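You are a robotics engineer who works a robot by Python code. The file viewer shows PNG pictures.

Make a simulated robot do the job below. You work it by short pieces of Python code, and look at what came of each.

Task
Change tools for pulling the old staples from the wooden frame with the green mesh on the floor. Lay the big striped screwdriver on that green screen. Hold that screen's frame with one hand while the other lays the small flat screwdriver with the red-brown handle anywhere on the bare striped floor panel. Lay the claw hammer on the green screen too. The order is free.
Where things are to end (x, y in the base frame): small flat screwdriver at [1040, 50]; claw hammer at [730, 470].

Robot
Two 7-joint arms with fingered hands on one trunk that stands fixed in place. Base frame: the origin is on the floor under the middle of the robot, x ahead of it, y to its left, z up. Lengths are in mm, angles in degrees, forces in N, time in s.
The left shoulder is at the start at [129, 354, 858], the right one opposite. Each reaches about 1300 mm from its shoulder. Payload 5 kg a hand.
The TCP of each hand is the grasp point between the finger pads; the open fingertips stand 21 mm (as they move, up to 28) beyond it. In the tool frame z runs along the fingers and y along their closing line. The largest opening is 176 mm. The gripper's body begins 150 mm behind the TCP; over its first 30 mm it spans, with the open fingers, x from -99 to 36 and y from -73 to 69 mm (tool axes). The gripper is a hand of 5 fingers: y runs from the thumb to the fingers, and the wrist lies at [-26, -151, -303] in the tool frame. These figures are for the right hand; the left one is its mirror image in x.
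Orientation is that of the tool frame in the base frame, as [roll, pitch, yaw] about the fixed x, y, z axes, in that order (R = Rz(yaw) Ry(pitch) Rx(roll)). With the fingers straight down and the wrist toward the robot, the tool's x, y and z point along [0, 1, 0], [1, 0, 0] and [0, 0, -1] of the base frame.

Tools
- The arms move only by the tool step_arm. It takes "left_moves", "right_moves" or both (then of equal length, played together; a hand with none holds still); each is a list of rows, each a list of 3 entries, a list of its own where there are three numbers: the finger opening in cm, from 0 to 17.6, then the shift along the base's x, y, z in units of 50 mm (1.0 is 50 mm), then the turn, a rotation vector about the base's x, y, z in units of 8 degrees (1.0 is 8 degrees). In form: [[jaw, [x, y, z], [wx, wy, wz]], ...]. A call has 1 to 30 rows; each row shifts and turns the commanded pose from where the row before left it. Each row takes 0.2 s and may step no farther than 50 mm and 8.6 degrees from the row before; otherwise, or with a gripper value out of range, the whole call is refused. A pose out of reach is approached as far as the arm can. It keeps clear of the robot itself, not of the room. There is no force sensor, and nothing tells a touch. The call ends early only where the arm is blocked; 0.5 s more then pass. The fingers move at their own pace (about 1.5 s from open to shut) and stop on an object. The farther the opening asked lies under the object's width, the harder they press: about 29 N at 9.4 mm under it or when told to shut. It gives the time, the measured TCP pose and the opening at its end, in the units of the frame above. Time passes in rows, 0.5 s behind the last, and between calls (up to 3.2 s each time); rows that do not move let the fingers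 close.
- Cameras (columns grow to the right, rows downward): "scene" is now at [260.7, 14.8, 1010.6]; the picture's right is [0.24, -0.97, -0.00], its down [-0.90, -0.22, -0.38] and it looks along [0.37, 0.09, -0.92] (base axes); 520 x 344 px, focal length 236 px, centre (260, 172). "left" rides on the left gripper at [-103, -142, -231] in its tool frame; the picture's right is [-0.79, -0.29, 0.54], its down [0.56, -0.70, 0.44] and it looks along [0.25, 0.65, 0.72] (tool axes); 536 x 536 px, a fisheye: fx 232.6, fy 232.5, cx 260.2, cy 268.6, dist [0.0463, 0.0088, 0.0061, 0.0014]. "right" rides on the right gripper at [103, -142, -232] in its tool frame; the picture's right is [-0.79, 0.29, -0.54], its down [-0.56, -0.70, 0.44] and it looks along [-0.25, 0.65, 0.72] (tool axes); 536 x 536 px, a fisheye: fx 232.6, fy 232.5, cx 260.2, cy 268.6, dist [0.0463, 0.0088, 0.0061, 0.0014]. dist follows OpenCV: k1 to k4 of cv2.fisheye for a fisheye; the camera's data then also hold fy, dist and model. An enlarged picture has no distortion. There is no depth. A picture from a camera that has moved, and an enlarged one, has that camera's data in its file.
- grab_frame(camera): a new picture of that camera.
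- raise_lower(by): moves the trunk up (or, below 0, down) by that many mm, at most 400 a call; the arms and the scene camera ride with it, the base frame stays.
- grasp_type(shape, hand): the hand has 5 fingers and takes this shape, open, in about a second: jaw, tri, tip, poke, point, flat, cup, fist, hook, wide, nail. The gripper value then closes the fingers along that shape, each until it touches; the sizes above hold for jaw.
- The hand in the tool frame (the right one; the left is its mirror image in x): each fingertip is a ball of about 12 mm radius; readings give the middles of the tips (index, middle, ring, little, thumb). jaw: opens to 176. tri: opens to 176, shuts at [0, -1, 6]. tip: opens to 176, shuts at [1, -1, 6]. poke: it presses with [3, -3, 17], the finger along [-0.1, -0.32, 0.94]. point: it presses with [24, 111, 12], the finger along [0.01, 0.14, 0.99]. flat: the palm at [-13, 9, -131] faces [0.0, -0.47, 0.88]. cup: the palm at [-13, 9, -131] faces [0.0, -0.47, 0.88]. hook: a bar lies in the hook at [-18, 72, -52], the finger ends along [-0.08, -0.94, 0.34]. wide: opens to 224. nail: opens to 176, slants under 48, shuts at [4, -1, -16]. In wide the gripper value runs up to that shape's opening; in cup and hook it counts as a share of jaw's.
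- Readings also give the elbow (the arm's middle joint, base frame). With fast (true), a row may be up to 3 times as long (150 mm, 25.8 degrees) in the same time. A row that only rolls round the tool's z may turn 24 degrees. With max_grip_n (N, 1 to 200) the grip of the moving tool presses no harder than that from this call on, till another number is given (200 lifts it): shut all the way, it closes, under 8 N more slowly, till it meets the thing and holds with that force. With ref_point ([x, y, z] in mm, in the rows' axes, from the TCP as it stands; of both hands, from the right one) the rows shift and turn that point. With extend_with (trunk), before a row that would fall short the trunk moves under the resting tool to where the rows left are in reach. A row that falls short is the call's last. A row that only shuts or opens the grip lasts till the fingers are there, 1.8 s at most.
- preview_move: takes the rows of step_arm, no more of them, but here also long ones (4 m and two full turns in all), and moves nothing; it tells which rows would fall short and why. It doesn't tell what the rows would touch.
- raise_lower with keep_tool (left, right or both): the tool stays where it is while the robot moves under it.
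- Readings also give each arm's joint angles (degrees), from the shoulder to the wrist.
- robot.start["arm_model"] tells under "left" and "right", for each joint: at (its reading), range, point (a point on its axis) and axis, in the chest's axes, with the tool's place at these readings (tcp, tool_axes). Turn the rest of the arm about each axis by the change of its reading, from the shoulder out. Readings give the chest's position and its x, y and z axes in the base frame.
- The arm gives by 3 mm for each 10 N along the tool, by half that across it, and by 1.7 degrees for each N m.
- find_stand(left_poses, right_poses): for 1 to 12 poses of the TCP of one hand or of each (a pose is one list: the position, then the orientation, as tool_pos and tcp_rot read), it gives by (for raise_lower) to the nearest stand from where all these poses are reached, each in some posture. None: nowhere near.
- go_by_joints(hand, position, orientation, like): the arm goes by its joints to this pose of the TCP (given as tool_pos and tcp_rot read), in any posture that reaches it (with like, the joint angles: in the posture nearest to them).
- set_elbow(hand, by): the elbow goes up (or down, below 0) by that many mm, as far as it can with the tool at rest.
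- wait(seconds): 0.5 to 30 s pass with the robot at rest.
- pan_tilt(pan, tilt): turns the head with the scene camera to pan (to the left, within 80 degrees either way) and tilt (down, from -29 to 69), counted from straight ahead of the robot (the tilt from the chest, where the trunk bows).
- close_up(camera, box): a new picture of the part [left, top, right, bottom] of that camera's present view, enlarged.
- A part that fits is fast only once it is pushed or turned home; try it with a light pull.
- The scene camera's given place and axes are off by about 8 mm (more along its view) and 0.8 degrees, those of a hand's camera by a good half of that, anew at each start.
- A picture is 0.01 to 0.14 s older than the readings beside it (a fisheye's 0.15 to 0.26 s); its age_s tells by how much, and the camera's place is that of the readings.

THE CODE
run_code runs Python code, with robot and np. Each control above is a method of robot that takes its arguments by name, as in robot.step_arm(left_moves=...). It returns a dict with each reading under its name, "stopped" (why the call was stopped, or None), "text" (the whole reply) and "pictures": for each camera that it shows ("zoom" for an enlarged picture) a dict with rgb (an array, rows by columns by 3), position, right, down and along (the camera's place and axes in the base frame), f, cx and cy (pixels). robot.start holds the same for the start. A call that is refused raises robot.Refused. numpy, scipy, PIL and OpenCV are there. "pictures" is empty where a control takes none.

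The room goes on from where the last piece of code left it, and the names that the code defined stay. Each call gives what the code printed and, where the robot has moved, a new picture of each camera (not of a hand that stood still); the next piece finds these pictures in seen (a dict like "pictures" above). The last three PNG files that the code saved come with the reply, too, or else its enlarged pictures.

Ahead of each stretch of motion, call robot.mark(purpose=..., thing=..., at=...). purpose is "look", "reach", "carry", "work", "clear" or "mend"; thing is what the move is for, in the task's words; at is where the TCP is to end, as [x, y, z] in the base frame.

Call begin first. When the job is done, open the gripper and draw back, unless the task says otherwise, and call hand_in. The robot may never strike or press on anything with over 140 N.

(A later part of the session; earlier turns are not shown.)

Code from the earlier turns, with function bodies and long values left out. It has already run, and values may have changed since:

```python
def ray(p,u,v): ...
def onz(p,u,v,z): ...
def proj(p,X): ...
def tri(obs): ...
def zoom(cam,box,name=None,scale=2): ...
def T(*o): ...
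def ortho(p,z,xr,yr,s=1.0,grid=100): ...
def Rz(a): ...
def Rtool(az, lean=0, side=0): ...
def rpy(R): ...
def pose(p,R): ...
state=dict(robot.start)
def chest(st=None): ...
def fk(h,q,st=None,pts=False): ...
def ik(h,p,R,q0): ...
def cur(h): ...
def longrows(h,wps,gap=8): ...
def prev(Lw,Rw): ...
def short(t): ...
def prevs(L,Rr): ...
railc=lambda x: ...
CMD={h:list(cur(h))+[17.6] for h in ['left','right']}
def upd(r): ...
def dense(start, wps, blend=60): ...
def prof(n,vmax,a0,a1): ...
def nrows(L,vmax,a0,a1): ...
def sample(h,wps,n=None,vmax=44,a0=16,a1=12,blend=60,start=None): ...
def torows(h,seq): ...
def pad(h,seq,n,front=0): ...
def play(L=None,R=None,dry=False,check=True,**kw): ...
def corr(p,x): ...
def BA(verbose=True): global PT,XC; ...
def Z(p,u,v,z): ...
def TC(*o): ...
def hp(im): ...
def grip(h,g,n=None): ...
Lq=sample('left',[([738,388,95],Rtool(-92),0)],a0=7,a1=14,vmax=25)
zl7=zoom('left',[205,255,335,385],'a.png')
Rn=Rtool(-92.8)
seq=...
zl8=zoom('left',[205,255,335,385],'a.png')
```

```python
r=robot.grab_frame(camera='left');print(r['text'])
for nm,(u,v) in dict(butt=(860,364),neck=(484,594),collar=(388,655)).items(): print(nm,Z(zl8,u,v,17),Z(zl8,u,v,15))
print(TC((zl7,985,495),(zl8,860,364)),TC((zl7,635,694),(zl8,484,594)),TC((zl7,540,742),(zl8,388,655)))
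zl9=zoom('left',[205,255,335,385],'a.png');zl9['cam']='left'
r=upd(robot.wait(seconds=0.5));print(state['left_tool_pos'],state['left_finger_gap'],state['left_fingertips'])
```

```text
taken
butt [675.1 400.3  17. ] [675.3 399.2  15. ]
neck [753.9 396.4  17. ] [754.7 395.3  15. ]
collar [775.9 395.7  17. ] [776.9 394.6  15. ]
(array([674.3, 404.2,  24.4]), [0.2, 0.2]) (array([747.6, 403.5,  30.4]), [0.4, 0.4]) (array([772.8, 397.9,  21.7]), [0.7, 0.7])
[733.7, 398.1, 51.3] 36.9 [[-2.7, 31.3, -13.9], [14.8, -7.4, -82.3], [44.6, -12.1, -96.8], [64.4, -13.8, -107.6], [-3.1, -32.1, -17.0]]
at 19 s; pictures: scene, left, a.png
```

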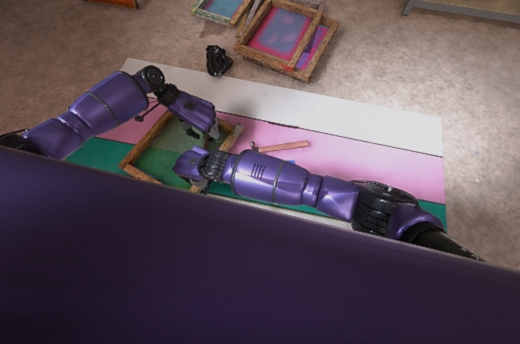

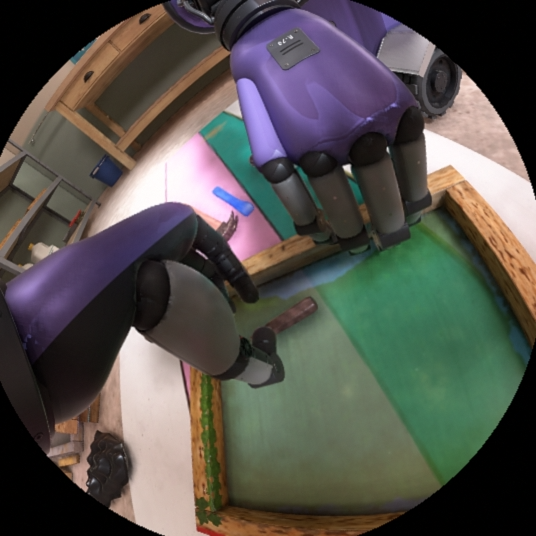

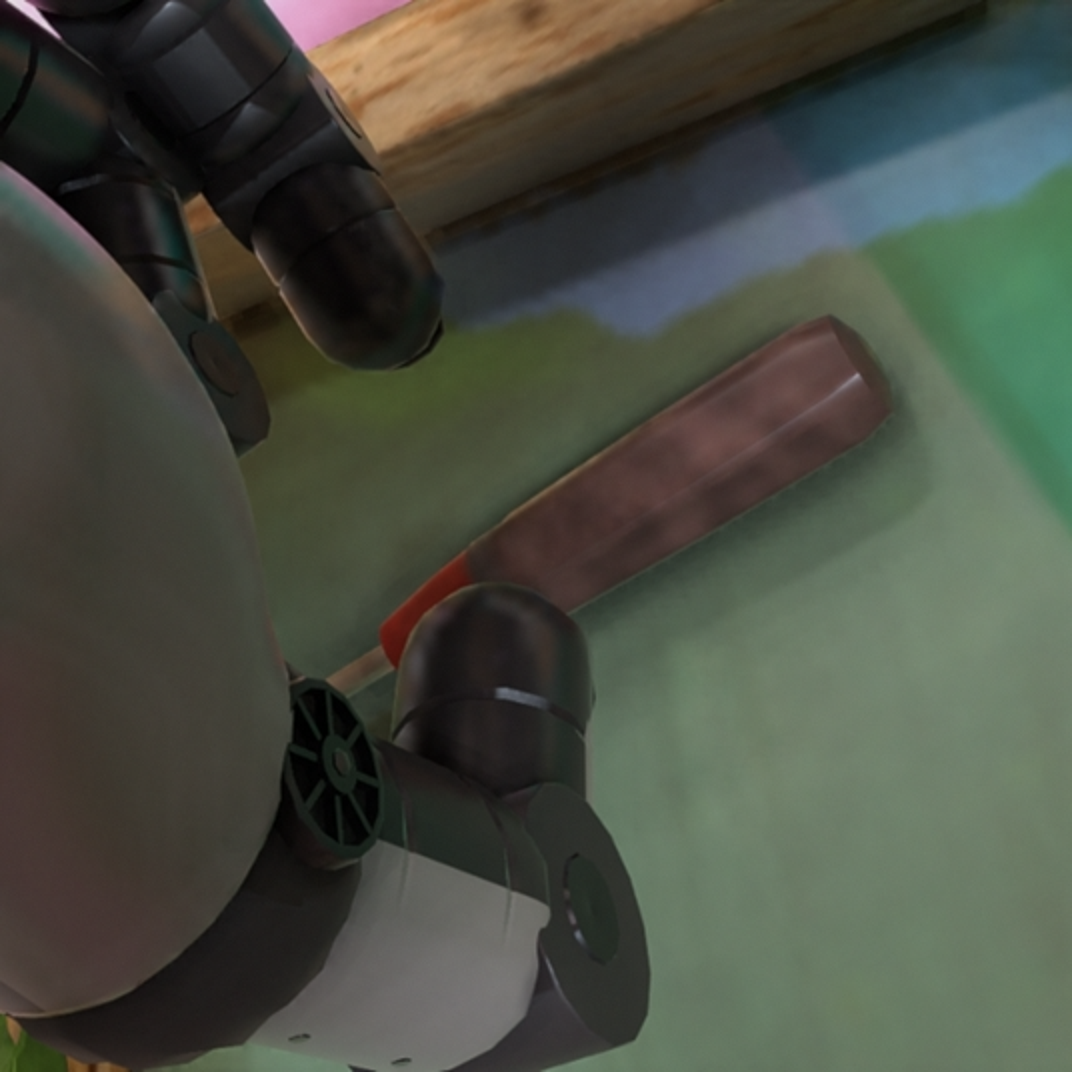

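```python
Lq=sample('left',[([737.5,397.2,3.0],Rn,3.6)],a0=10,a1=5,vmax=20)
r=play(Lq,None)
print(state['left_fingertips'])
zl10=zoom('left',[205,255,335,385],'a.png');zl10['cam']='left'
```

```text
5 rows; stopped: None clock 20.2
left [736.2 397.8   5.2] [179.9, 0.0, -2.7] err [-1.3  0.6  2.2] [-0.1  0.   0.1] gap 36.9 elbow [342.0, 616.0, 485.4]
   tips [[732.0, 367.0, 19.0], [751.0, 405.0, 87.0], [781.0, 408.0, 102.0], [801.0, 409.0, 113.0], [735.0, 430.0, 22.0]]
right [529.3 360.2  34.4] [179.7, -0.1, 163.9] err [0.8 0.2 1.4] [0.3 0.  0.4] gap 26.4 elbow [431.8, -228.8, 476.8]
   tips [[526.0, 385.0, 27.0], [554.0, 378.0, 27.0], [583.0, 370.0, 34.0], [607.0, 361.0, 54.0], [520.0, 331.0, 29.0]]
[[-2.7, 31.3, -13.9], [14.8, -7.4, -82.3], [44.6, -12.1, -96.8], [64.4, -13.8, -107.6], [-3.1, -32.1, -17.0]]
at 20 s; pictures: scene, left, a.png
```

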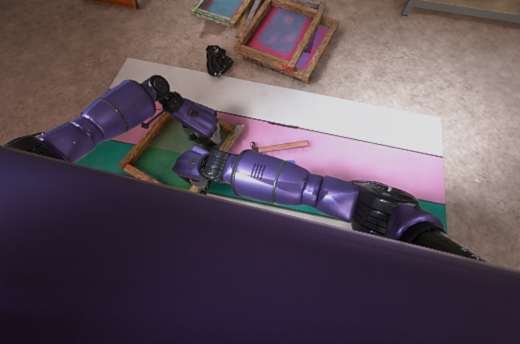

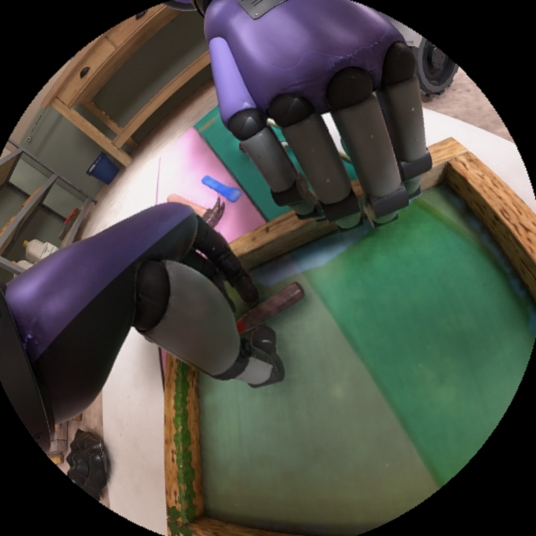

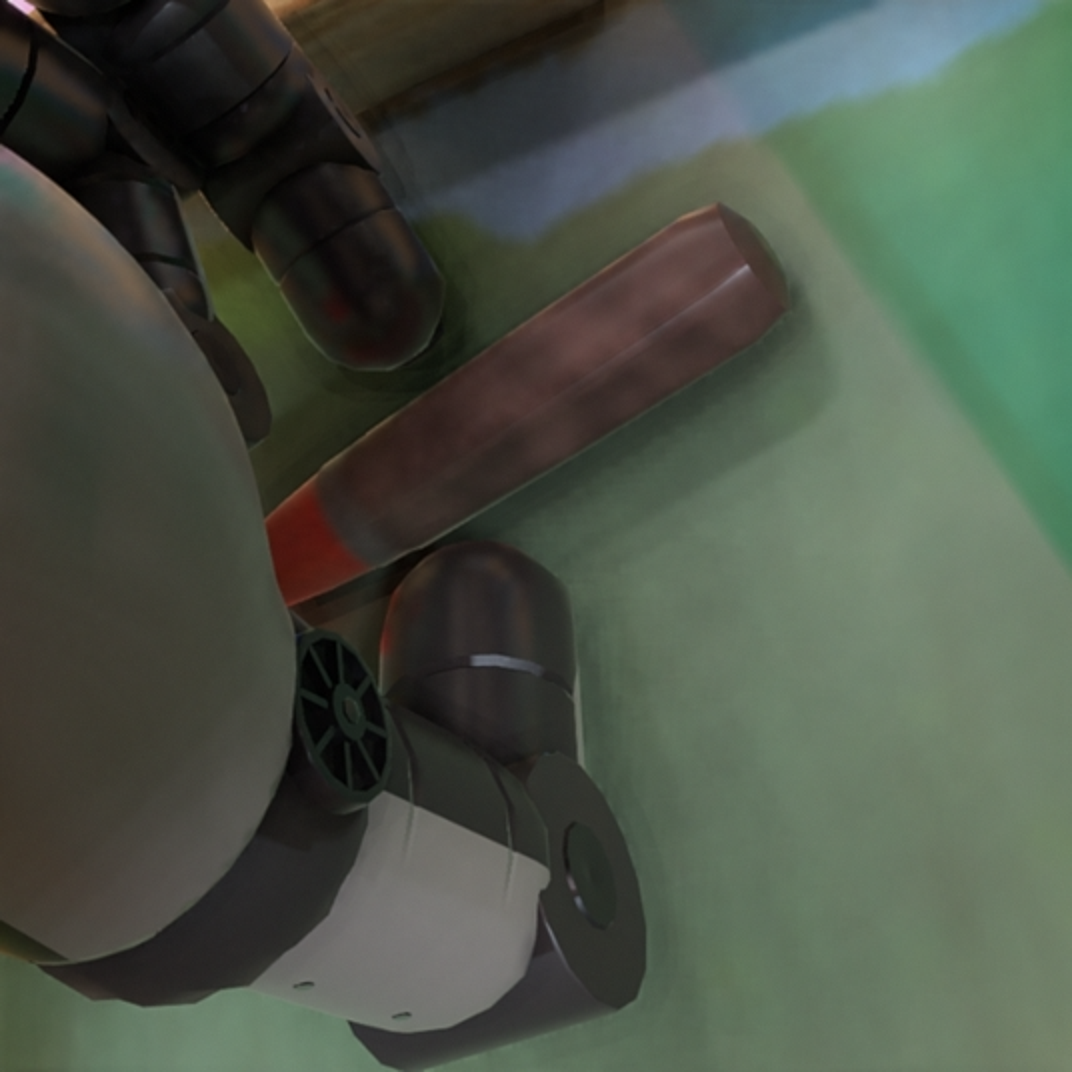

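```python
p0=CMD['left'][0]+[0,0,-2]
r=play([(p0,Rn,3.6),(p0,Rn,0.0)],None,max_grip_n=7)
print(state['left_fingertips'])
zl11=zoom('left',[205,255,335,385],'a.png');zl11['cam']='left'
```

```text
2 rows; stopped: None clock 22.1
left [737.4 397.3   2.3] [180.0, 0.0, -2.6] err [-0.1  0.1  1.3] [-0.   0.   0.2] gap 15.9 elbow [339.1, 614.0, 487.2]
   tips [[732.0, 379.0, 17.0], [752.0, 404.0, 93.0], [782.0, 408.0, 106.0], [802.0, 407.0, 116.0], [735.0, 420.0, 19.0]]
right [529.3 360.2  34.4] [179.7, -0.1, 163.9] err [0.8 0.2 1.4] [0.3 0.  0.4] gap 26.4 elbow [431.8, -228.8, 476.8]
   tips [[526.0, 385.0, 27.0], [554.0, 378.0, 27.0], [583.0, 370.0, 34.0], [607.0, 361.0, 54.0], [520.0, 331.0, 29.0]]
[[-4.5, 18.9, -14.9], [14.3, -7.0, -91.1], [43.9, -12.3, -103.2], [63.8, -13.0, -114.2], [-3.4, -22.7, -16.8]]
at 22 s; pictures: scene, left, a.png
```

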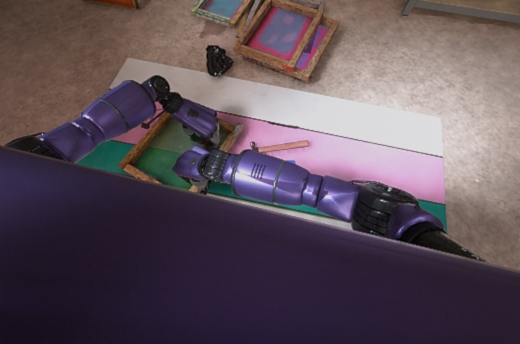

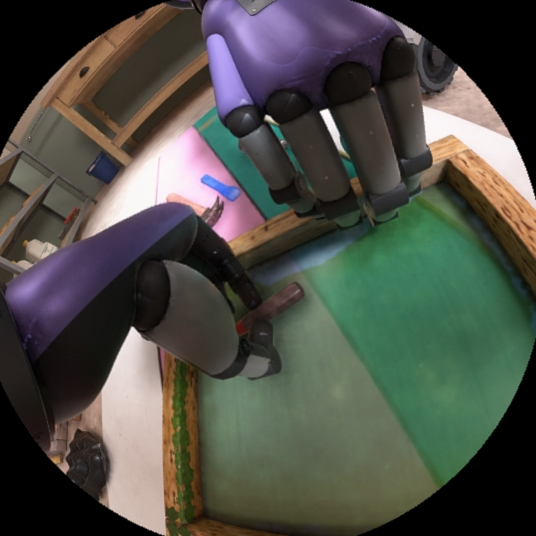

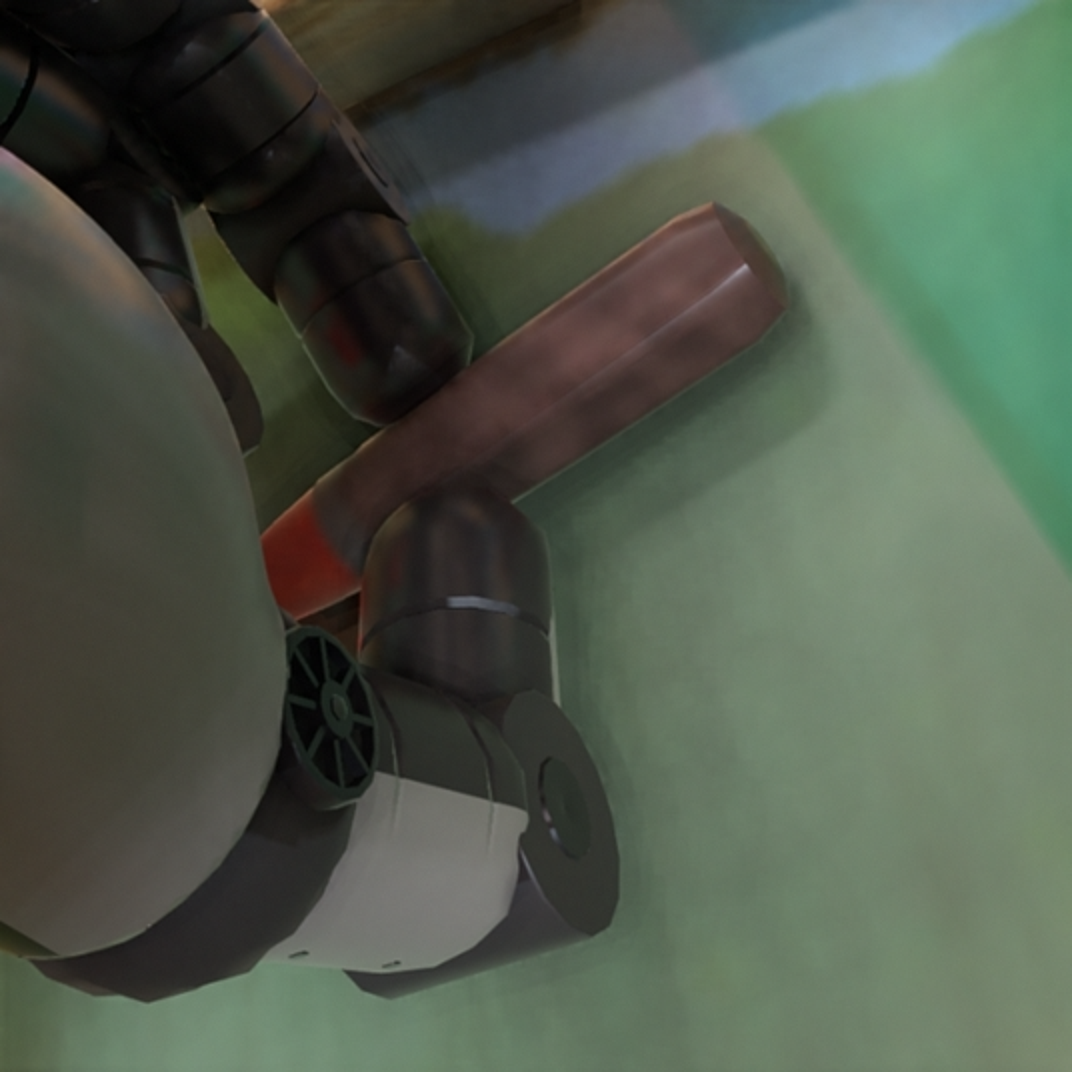

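```python
robot.mark(purpose='carry',thing='small flat screwdriver',at=[1025,20,4])
p0=CMD['left'][0]
r=play([(p0+[0,0,d],Rn,0.0) for d in (5,13,21,29,37,45,53)],None)
print(state['left_fingertips'])
zl12=zoom('left',[205,255,335,385],'a.png');zl12['cam']='left'
```

```text
7 rows; stopped: None clock 24.0
left [737.7 398.1  54.2] [180.0, -0.1, -2.6] err [0.2 0.9 0.2] [-0.  -0.1  0.2] gap 8.8 elbow [331.0, 639.6, 499.2]
   tips [[732.0, 383.0, 69.0], [753.0, 402.0, 157.0], [782.0, 403.0, 169.0], [803.0, 404.0, 177.0], [735.0, 418.0, 69.0]]
right [529.4 360.2  34.3] [179.8, -0.2, 163.8] err [0.9 0.2 1.3] [0.2 0.1 0.3] gap 26.4 elbow [431.8, -228.8, 476.8]
   tips [[525.0, 385.0, 28.0], [556.0, 378.0, 27.0], [583.0, 370.0, 34.0], [607.0, 361.0, 54.0], [520.0, 331.0, 29.0]]
[[-4.9, 15.5, -15.0], [15.0, -4.6, -102.7], [43.9, -7.1, -114.8], [64.7, -8.6, -122.4], [-3.5, -19.8, -15.1]]
at 24 s; pictures: scene, left, a.png
```

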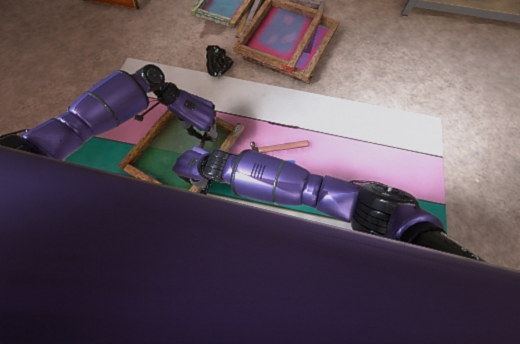

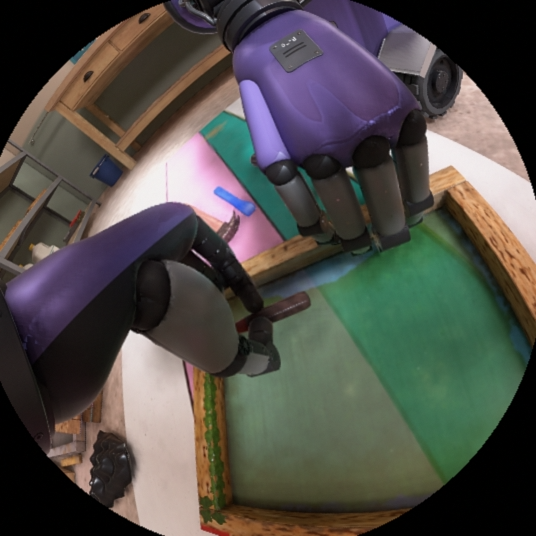

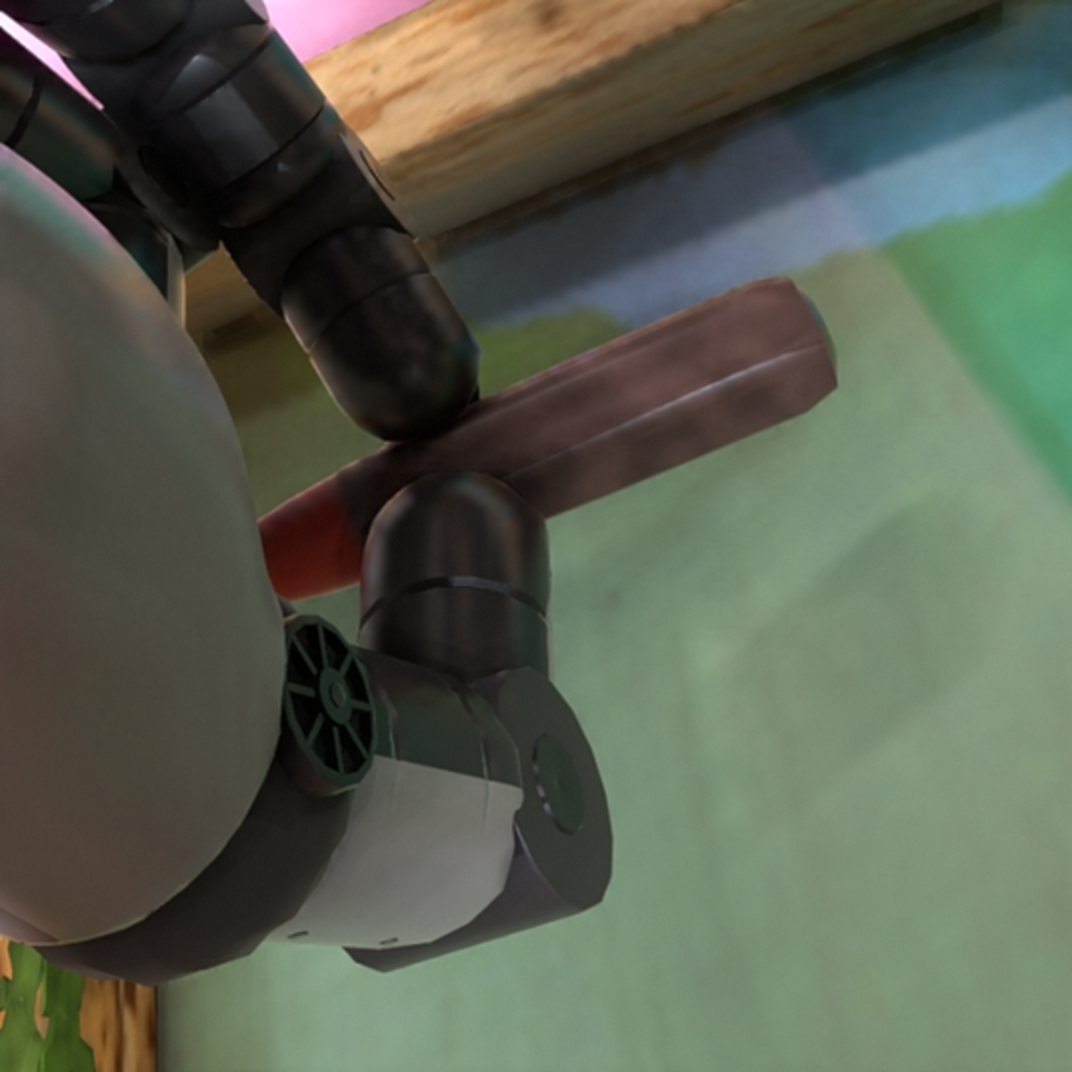

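```python
zl13=zoom('left',[205,255,335,385],'a.png');zl13['cam']='left'
d=np.abs(zl13['rgb'].astype(int)-zl12['rgb'].astype(int)).mean(2);print(d.mean())
zs3=zoom('scene',[170,100,250,160],'b.png');zs3['cam']='scene'
zr7=zoom('right',[325,300,415,400],'c.png');zr7['cam']='right'
```

```text
9.310836210737358
at 24 s; pictures: a.png, b.png, c.png
```

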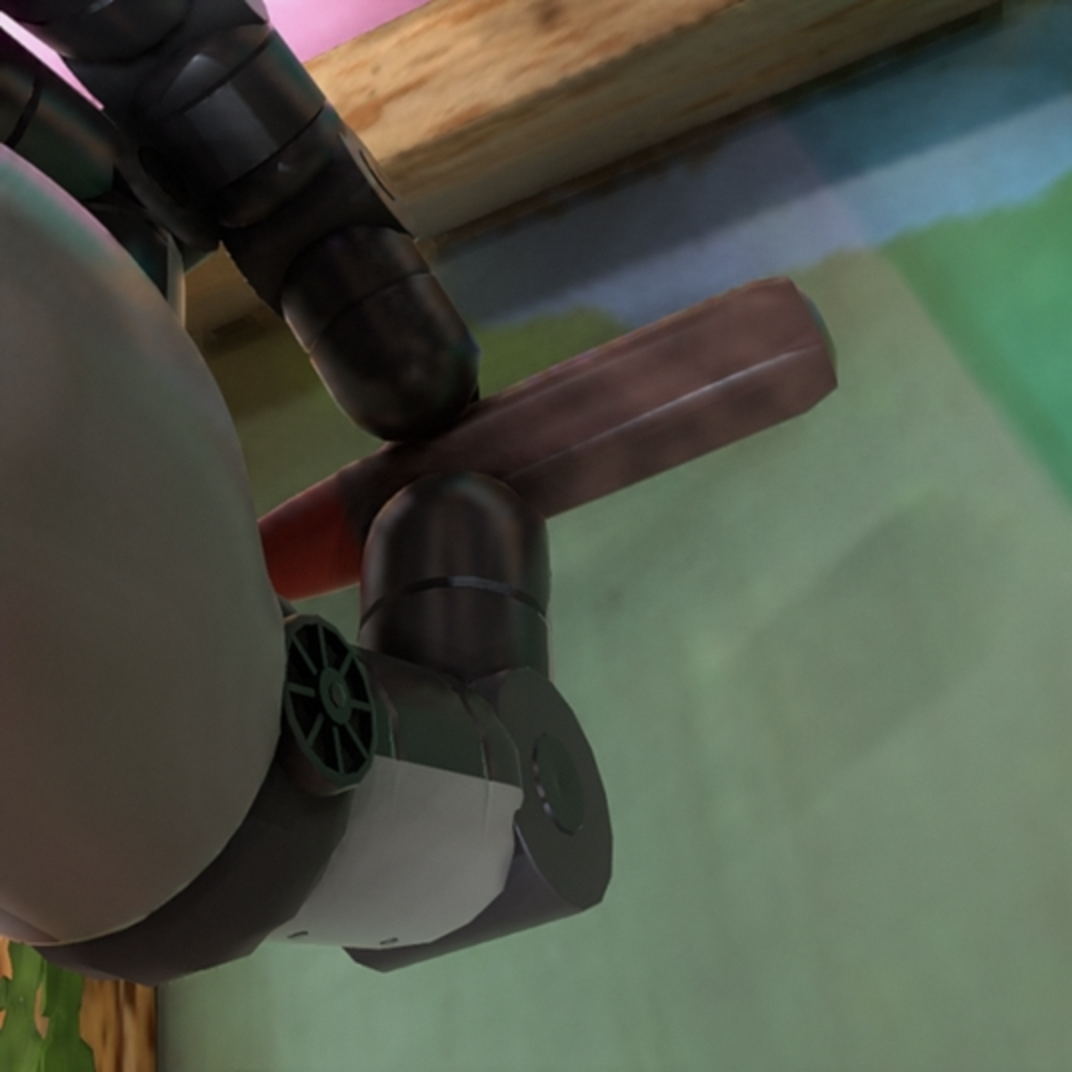

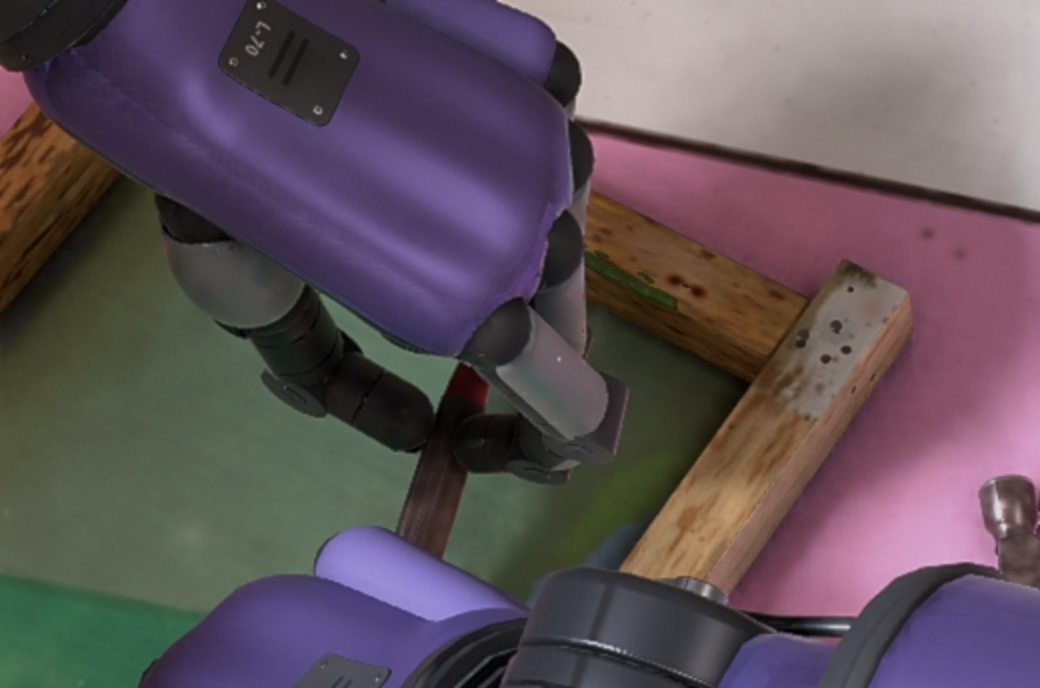

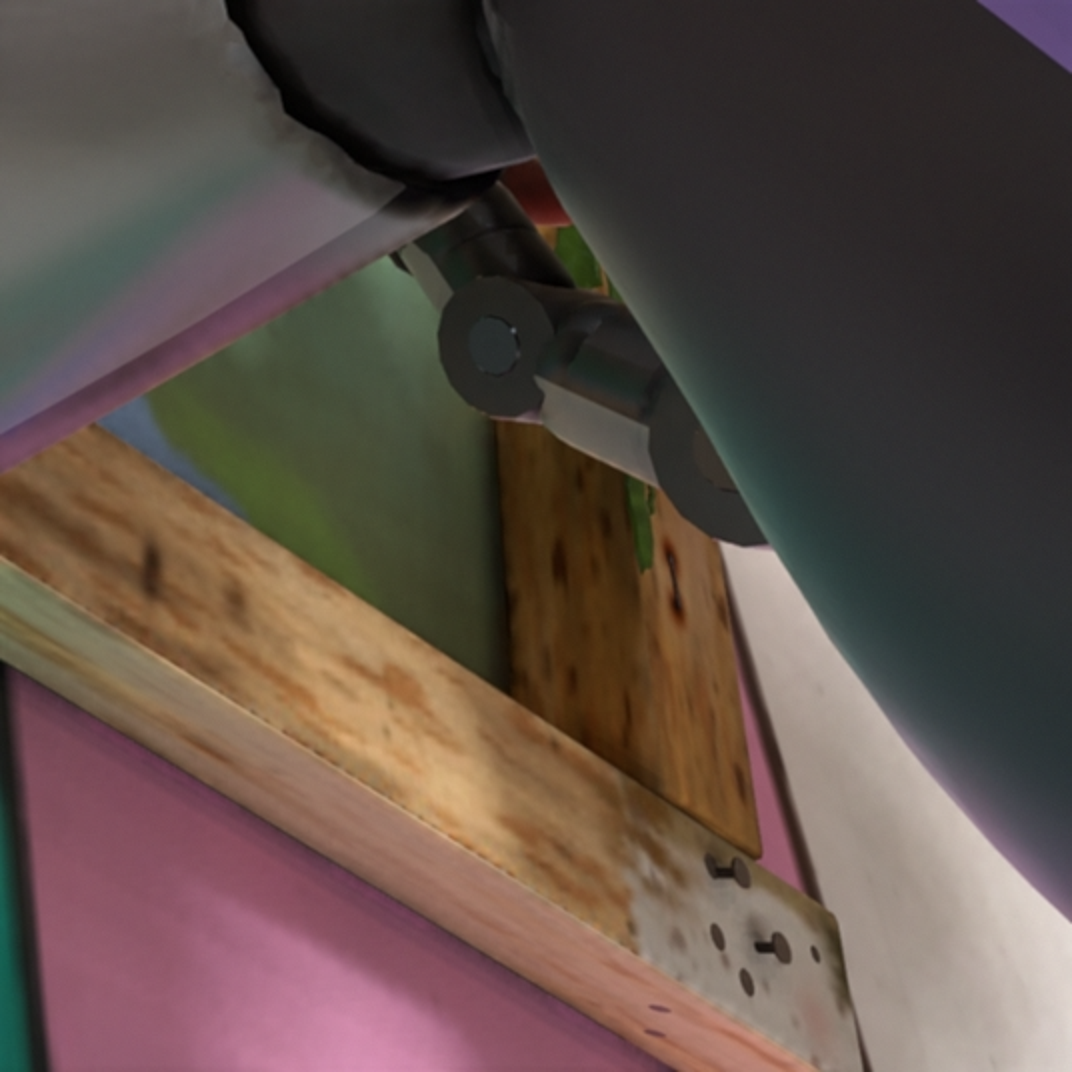

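```python
def onplane(p,u,v,P0,n):
    o,d=ray(corr(p,XC),u/2,v/2);return o+d*np.dot(P0-o,n)/np.dot(d,n)
p,Rm=cur('left')
for yy in (-4,-2,0):
    P0=p+Rm@np.array([0,yy,0])
    out=[]
    for pic,u,v in [(zl13,815,335),(zl13,356,520),(zl13,262,557)]:
        X=onplane(pic,u,v,P0,Rm[:,1]);out.append((Rm.T@(X-p)).round(1))
    print(yy,out,np.linalg.norm(out[0]-out[1]).round(1))
# scene view: the handle axis
for u,v in [(421,546),(467,398)]:
    for zz in (40,50,60,70): print(zz,(Rm.T@(Z(zs3,u,v,zz)-p)).round(1),end=' ')
    print()
```

```text
-4 [array([-60.8,  -4. ,   9.7]), array([ 10.7,  -4. , -16.9]), array([ 25.1,  -4. , -22.6])] 76.3
-2 [array([-60.2,  -2. ,  13.3]), array([ 12.4,  -2. , -13.8]), array([ 27. ,  -2. , -19.5])] 77.5
0 [array([-59.5,   0. ,  16.9]), array([ 14.1,  -0. , -10.6]), array([ 29. ,  -0. , -16.4])] 78.6
40 [-39.5  -4.6  14.1] 50 [-43.8  -0.3   4.1] 60 [-48.1   3.9  -5.9] 70 [-52.4   8.1 -15.9] 
40 [ 30.3 -11.7  14.3] 50 [25.3 -7.5  4.2] 60 [20.2 -3.1 -5.8] 70 [ 15.2   1.1 -15.8]
at 24 s; pictures: none, as the robot has not moved
```

```python
Rp=Rtool(-20,10);pp=np.array([1040,50,9.5])-17*Rtool(-20)[:,0]+2*Rtool(-20)[:,1];print(pp)
wps=[([745,388,100],Rtool(-90),0),([900,205,98],Rtool(-52,5),0),(pp+[-8,8,52],Rp,0),(pp,Rp,0)]
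Lq=sample('left',wps,vmax=34,a0=8,a1=4,blend=[30,90,28])
print(len(Lq),[s[0].round(0).tolist() for s in Lq])
robot.mark(purpose='carry',thing='small flat screwdriver',at=[float(x) for x in pp])
r=play(Lq,None)
print(state['left_fingertips'],state['left_joint angles'])
zl14=zoom('left',[205,255,335,385],'a.png');zl14['cam']='left'
```

```text
[1036.06504281   33.34118516    9.5       ]
22 [[738.0, 396.0, 59.0], [741.0, 394.0, 72.0], [747.0, 386.0, 91.0], [764.0, 365.0, 100.0], [786.0, 340.0, 99.0], [808.0, 314.0, 99.0], [830.0, 288.0, 99.0], [851.0, 262.0, 99.0], [873.0, 236.0, 97.0], [894.0, 210.0, 95.0], [916.0, 184.0, 92.0], [937.0, 158.0, 87.0], [957.0, 132.0, 82.0], [978.0, 106.0, 76.0], [996.0, 82.0, 71.0], [1012.0, 62.0, 66.0], [1024.0, 46.0, 57.0], [1031.0, 39.0, 42.0], [1033.0, 36.0, 28.0], [1035.0, 35.0, 18.0], [1036.0, 34.0, 12.0], [1036.0, 33.0, 10.0]]
22 rows; stopped: None clock 28.9
left [1036.1   32.7   11.6] [170.2, 0.4, 70.0] err [ 0.  -0.6  2.1] [-0.3  0.3 -0. ] gap 8.9 elbow [474.6, 296.9, 503.3]
   tips [[1047.0, 24.0, 28.0], [1021.0, 55.0, 112.0], [1026.0, 84.0, 123.0], [1031.0, 104.0, 130.0], [1013.0, 37.0, 25.0]]
right [529.5 360.1  34.4] [179.7, -0.1, 163.7] err [1.  0.1 1.4] [0.3 0.  0.2] gap 26.6 elbow [431.8, -228.8, 476.8]
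   tips [[525.0, 385.0, 28.0], [555.0, 378.0, 27.0], [583.0, 370.0, 34.0], [607.0, 361.0, 54.0], [520.0, 331.0, 29.0]]
[[-4.4, 15.7, -13.8], [15.0, -4.6, -102.7], [43.9, -7.1, -114.8], [64.7, -8.6, -122.4], [-4.0, -20.4, -16.8]] [67.3, -3.6, -44.6, 31.0, 14.0, -20.6, 17.4]
at 29 s; pictures: scene, left, a.png
```

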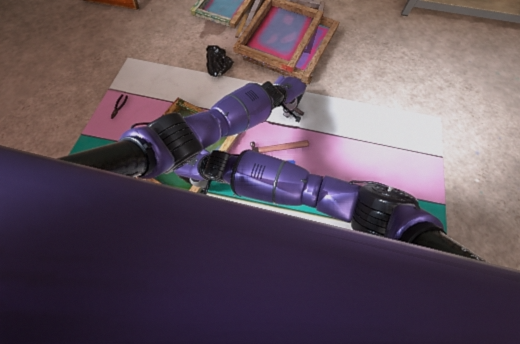

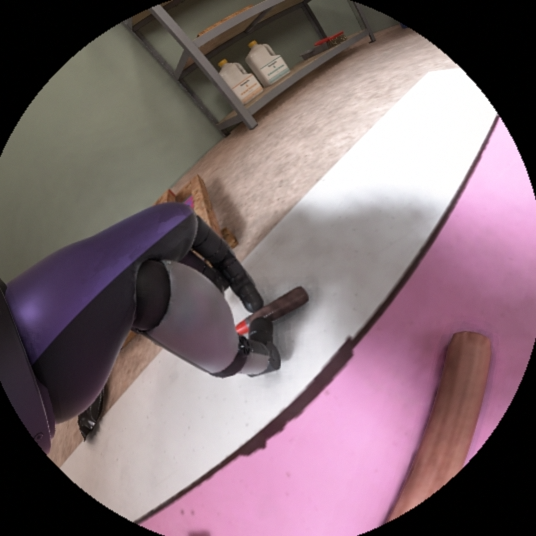

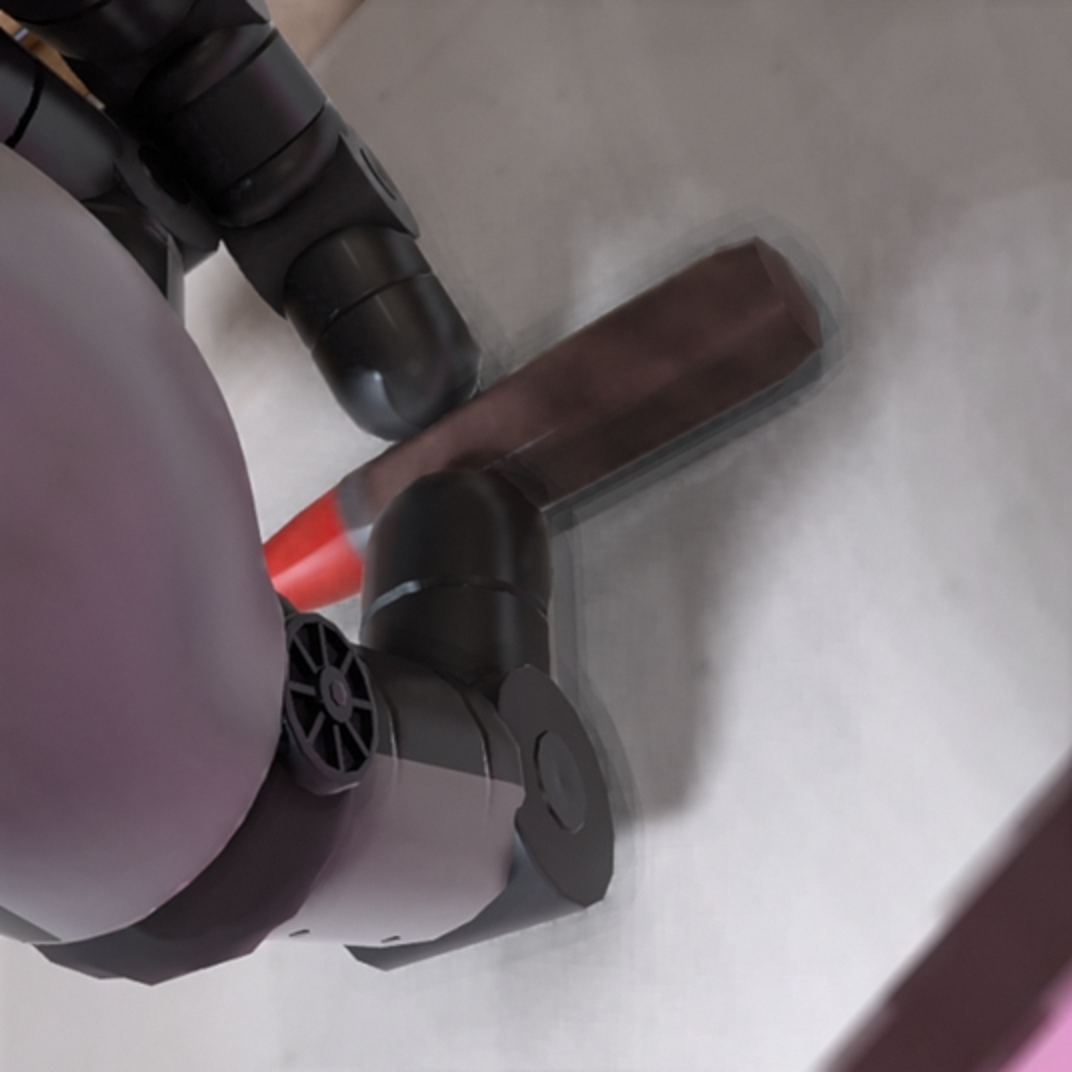

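```python
p0=CMD['left'][0]+[0,0,-3.5]
r=play([(p0,Rp,0.0),(p0,Rp,3.8)],None)
robot.mark(purpose='clear',thing='small flat screwdriver',at=[1005,55,100])
Lq=sample('left',[(p0+[-3,1,40],Rp,4.2),([1000,58,105],Rtool(-15,8),4.6)],a0=9,a1=14,vmax=32,blend=20)
r=play(Lq,None)
zl15=zoom('left',[215,265,345,395],'a.png');zl15['cam']='left'
zs4=zoom('scene',[235,85,335,175],'b.png');zs4['cam']='scene'
```

```text
2 rows; stopped: None clock 30.6
left [1035.6   32.5    6.8] [170.2, 0.2, 70.0] err [-0.5 -0.8  0.8] [-0.1  0.3 -0. ] gap 38.1 elbow [481.4, 298.0, 507.7]
   tips [[1062.0, 20.0, 27.0], [1021.0, 53.0, 88.0], [1024.0, 83.0, 99.0], [1026.0, 104.0, 111.0], [1001.0, 41.0, 18.0]]
right [529.5 360.2  34.3] [179.8, -0.1, 163.7] err [1.  0.2 1.3] [0.2 0.  0.2] gap 27.1 elbow [431.8, -228.8, 476.8]
   tips [[525.0, 385.0, 28.0], [555.0, 378.0, 26.0], [582.0, 369.0, 34.0], [607.0, 361.0, 54.0], [520.0, 331.0, 29.0]]
7 rows; stopped: None clock 32.5
left [999.4  57.9 104.4] [171.9, 0.0, 75.0] err [-0.6 -0.1 -0.6] [-0.  -0.1  0. ] gap 46.4 elbow [439.8, 391.7, 469.1]
   tips [[1030.0, 46.0, 123.0], [987.0, 78.0, 186.0], [986.0, 106.0, 198.0], [988.0, 128.0, 209.0], [961.0, 64.0, 116.0]]
right [529.5 360.2  34.3] [179.8, -0.1, 163.7] err [1.  0.2 1.3] [0.2 0.  0.2] gap 27.3 elbow [431.8, -228.8, 476.8]
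   tips [[525.0, 385.0, 28.0], [555.0, 378.0, 26.0], [582.0, 369.0, 34.0], [607.0, 361.0, 54.0], [520.0, 331.0, 29.0]]
at 32 s; pictures: scene, left, a.png, b.png
```

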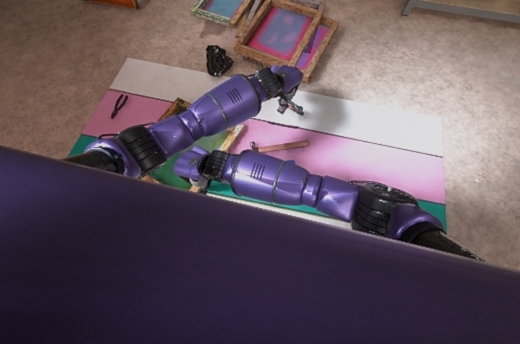

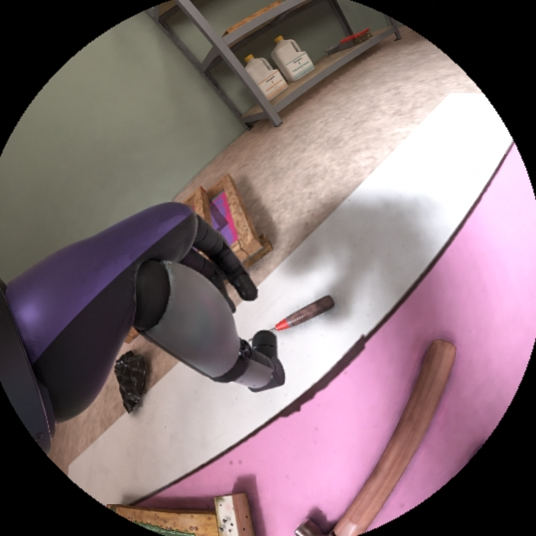

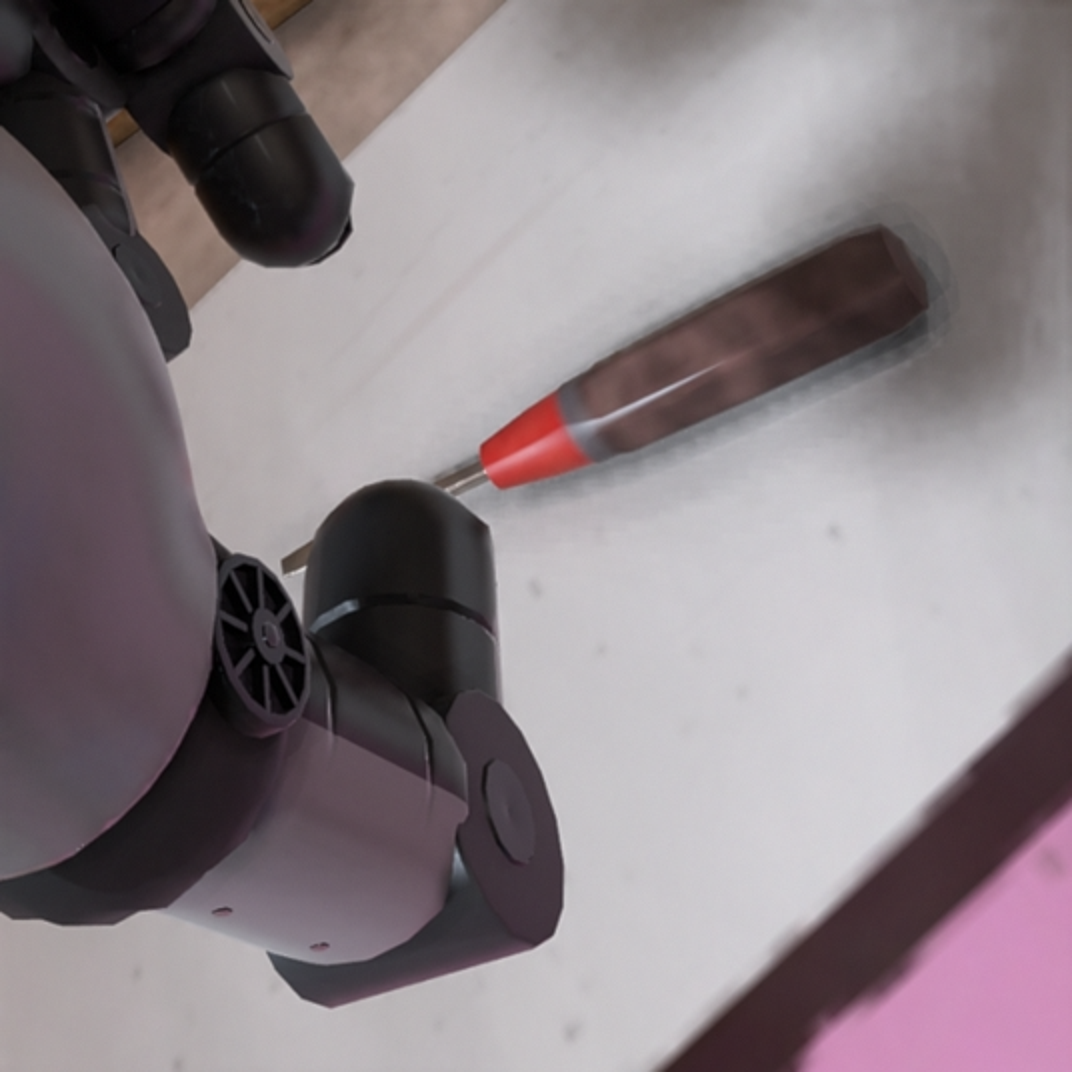

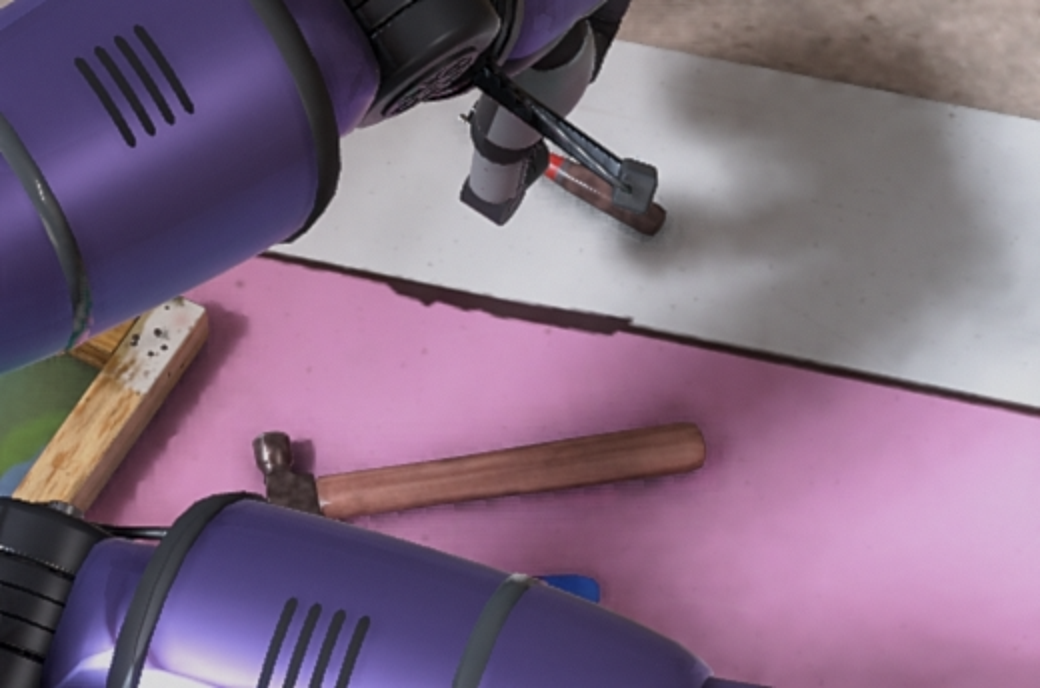

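```python
b=Z(zl15,905,265,16);t=Z(zl15,283,567,16);print('small',b,t,(b+t)/2)
zl16=zoom('left',[280,400,416,536],'a.png');zl16['cam']='left'
zr8=zoom('right',[310,415,425,530],'b.png');zr8['cam']='right'
zl17=zoom('left',[370,325,490,445],'c.png');zl17['cam']='left'
```

```text
small [1010.9  -24.8   16. ] [1067.7  122.1   16. ] [1039.3    48.65   16.  ]
at 32 s; pictures: a.png, b.png, c.png
```

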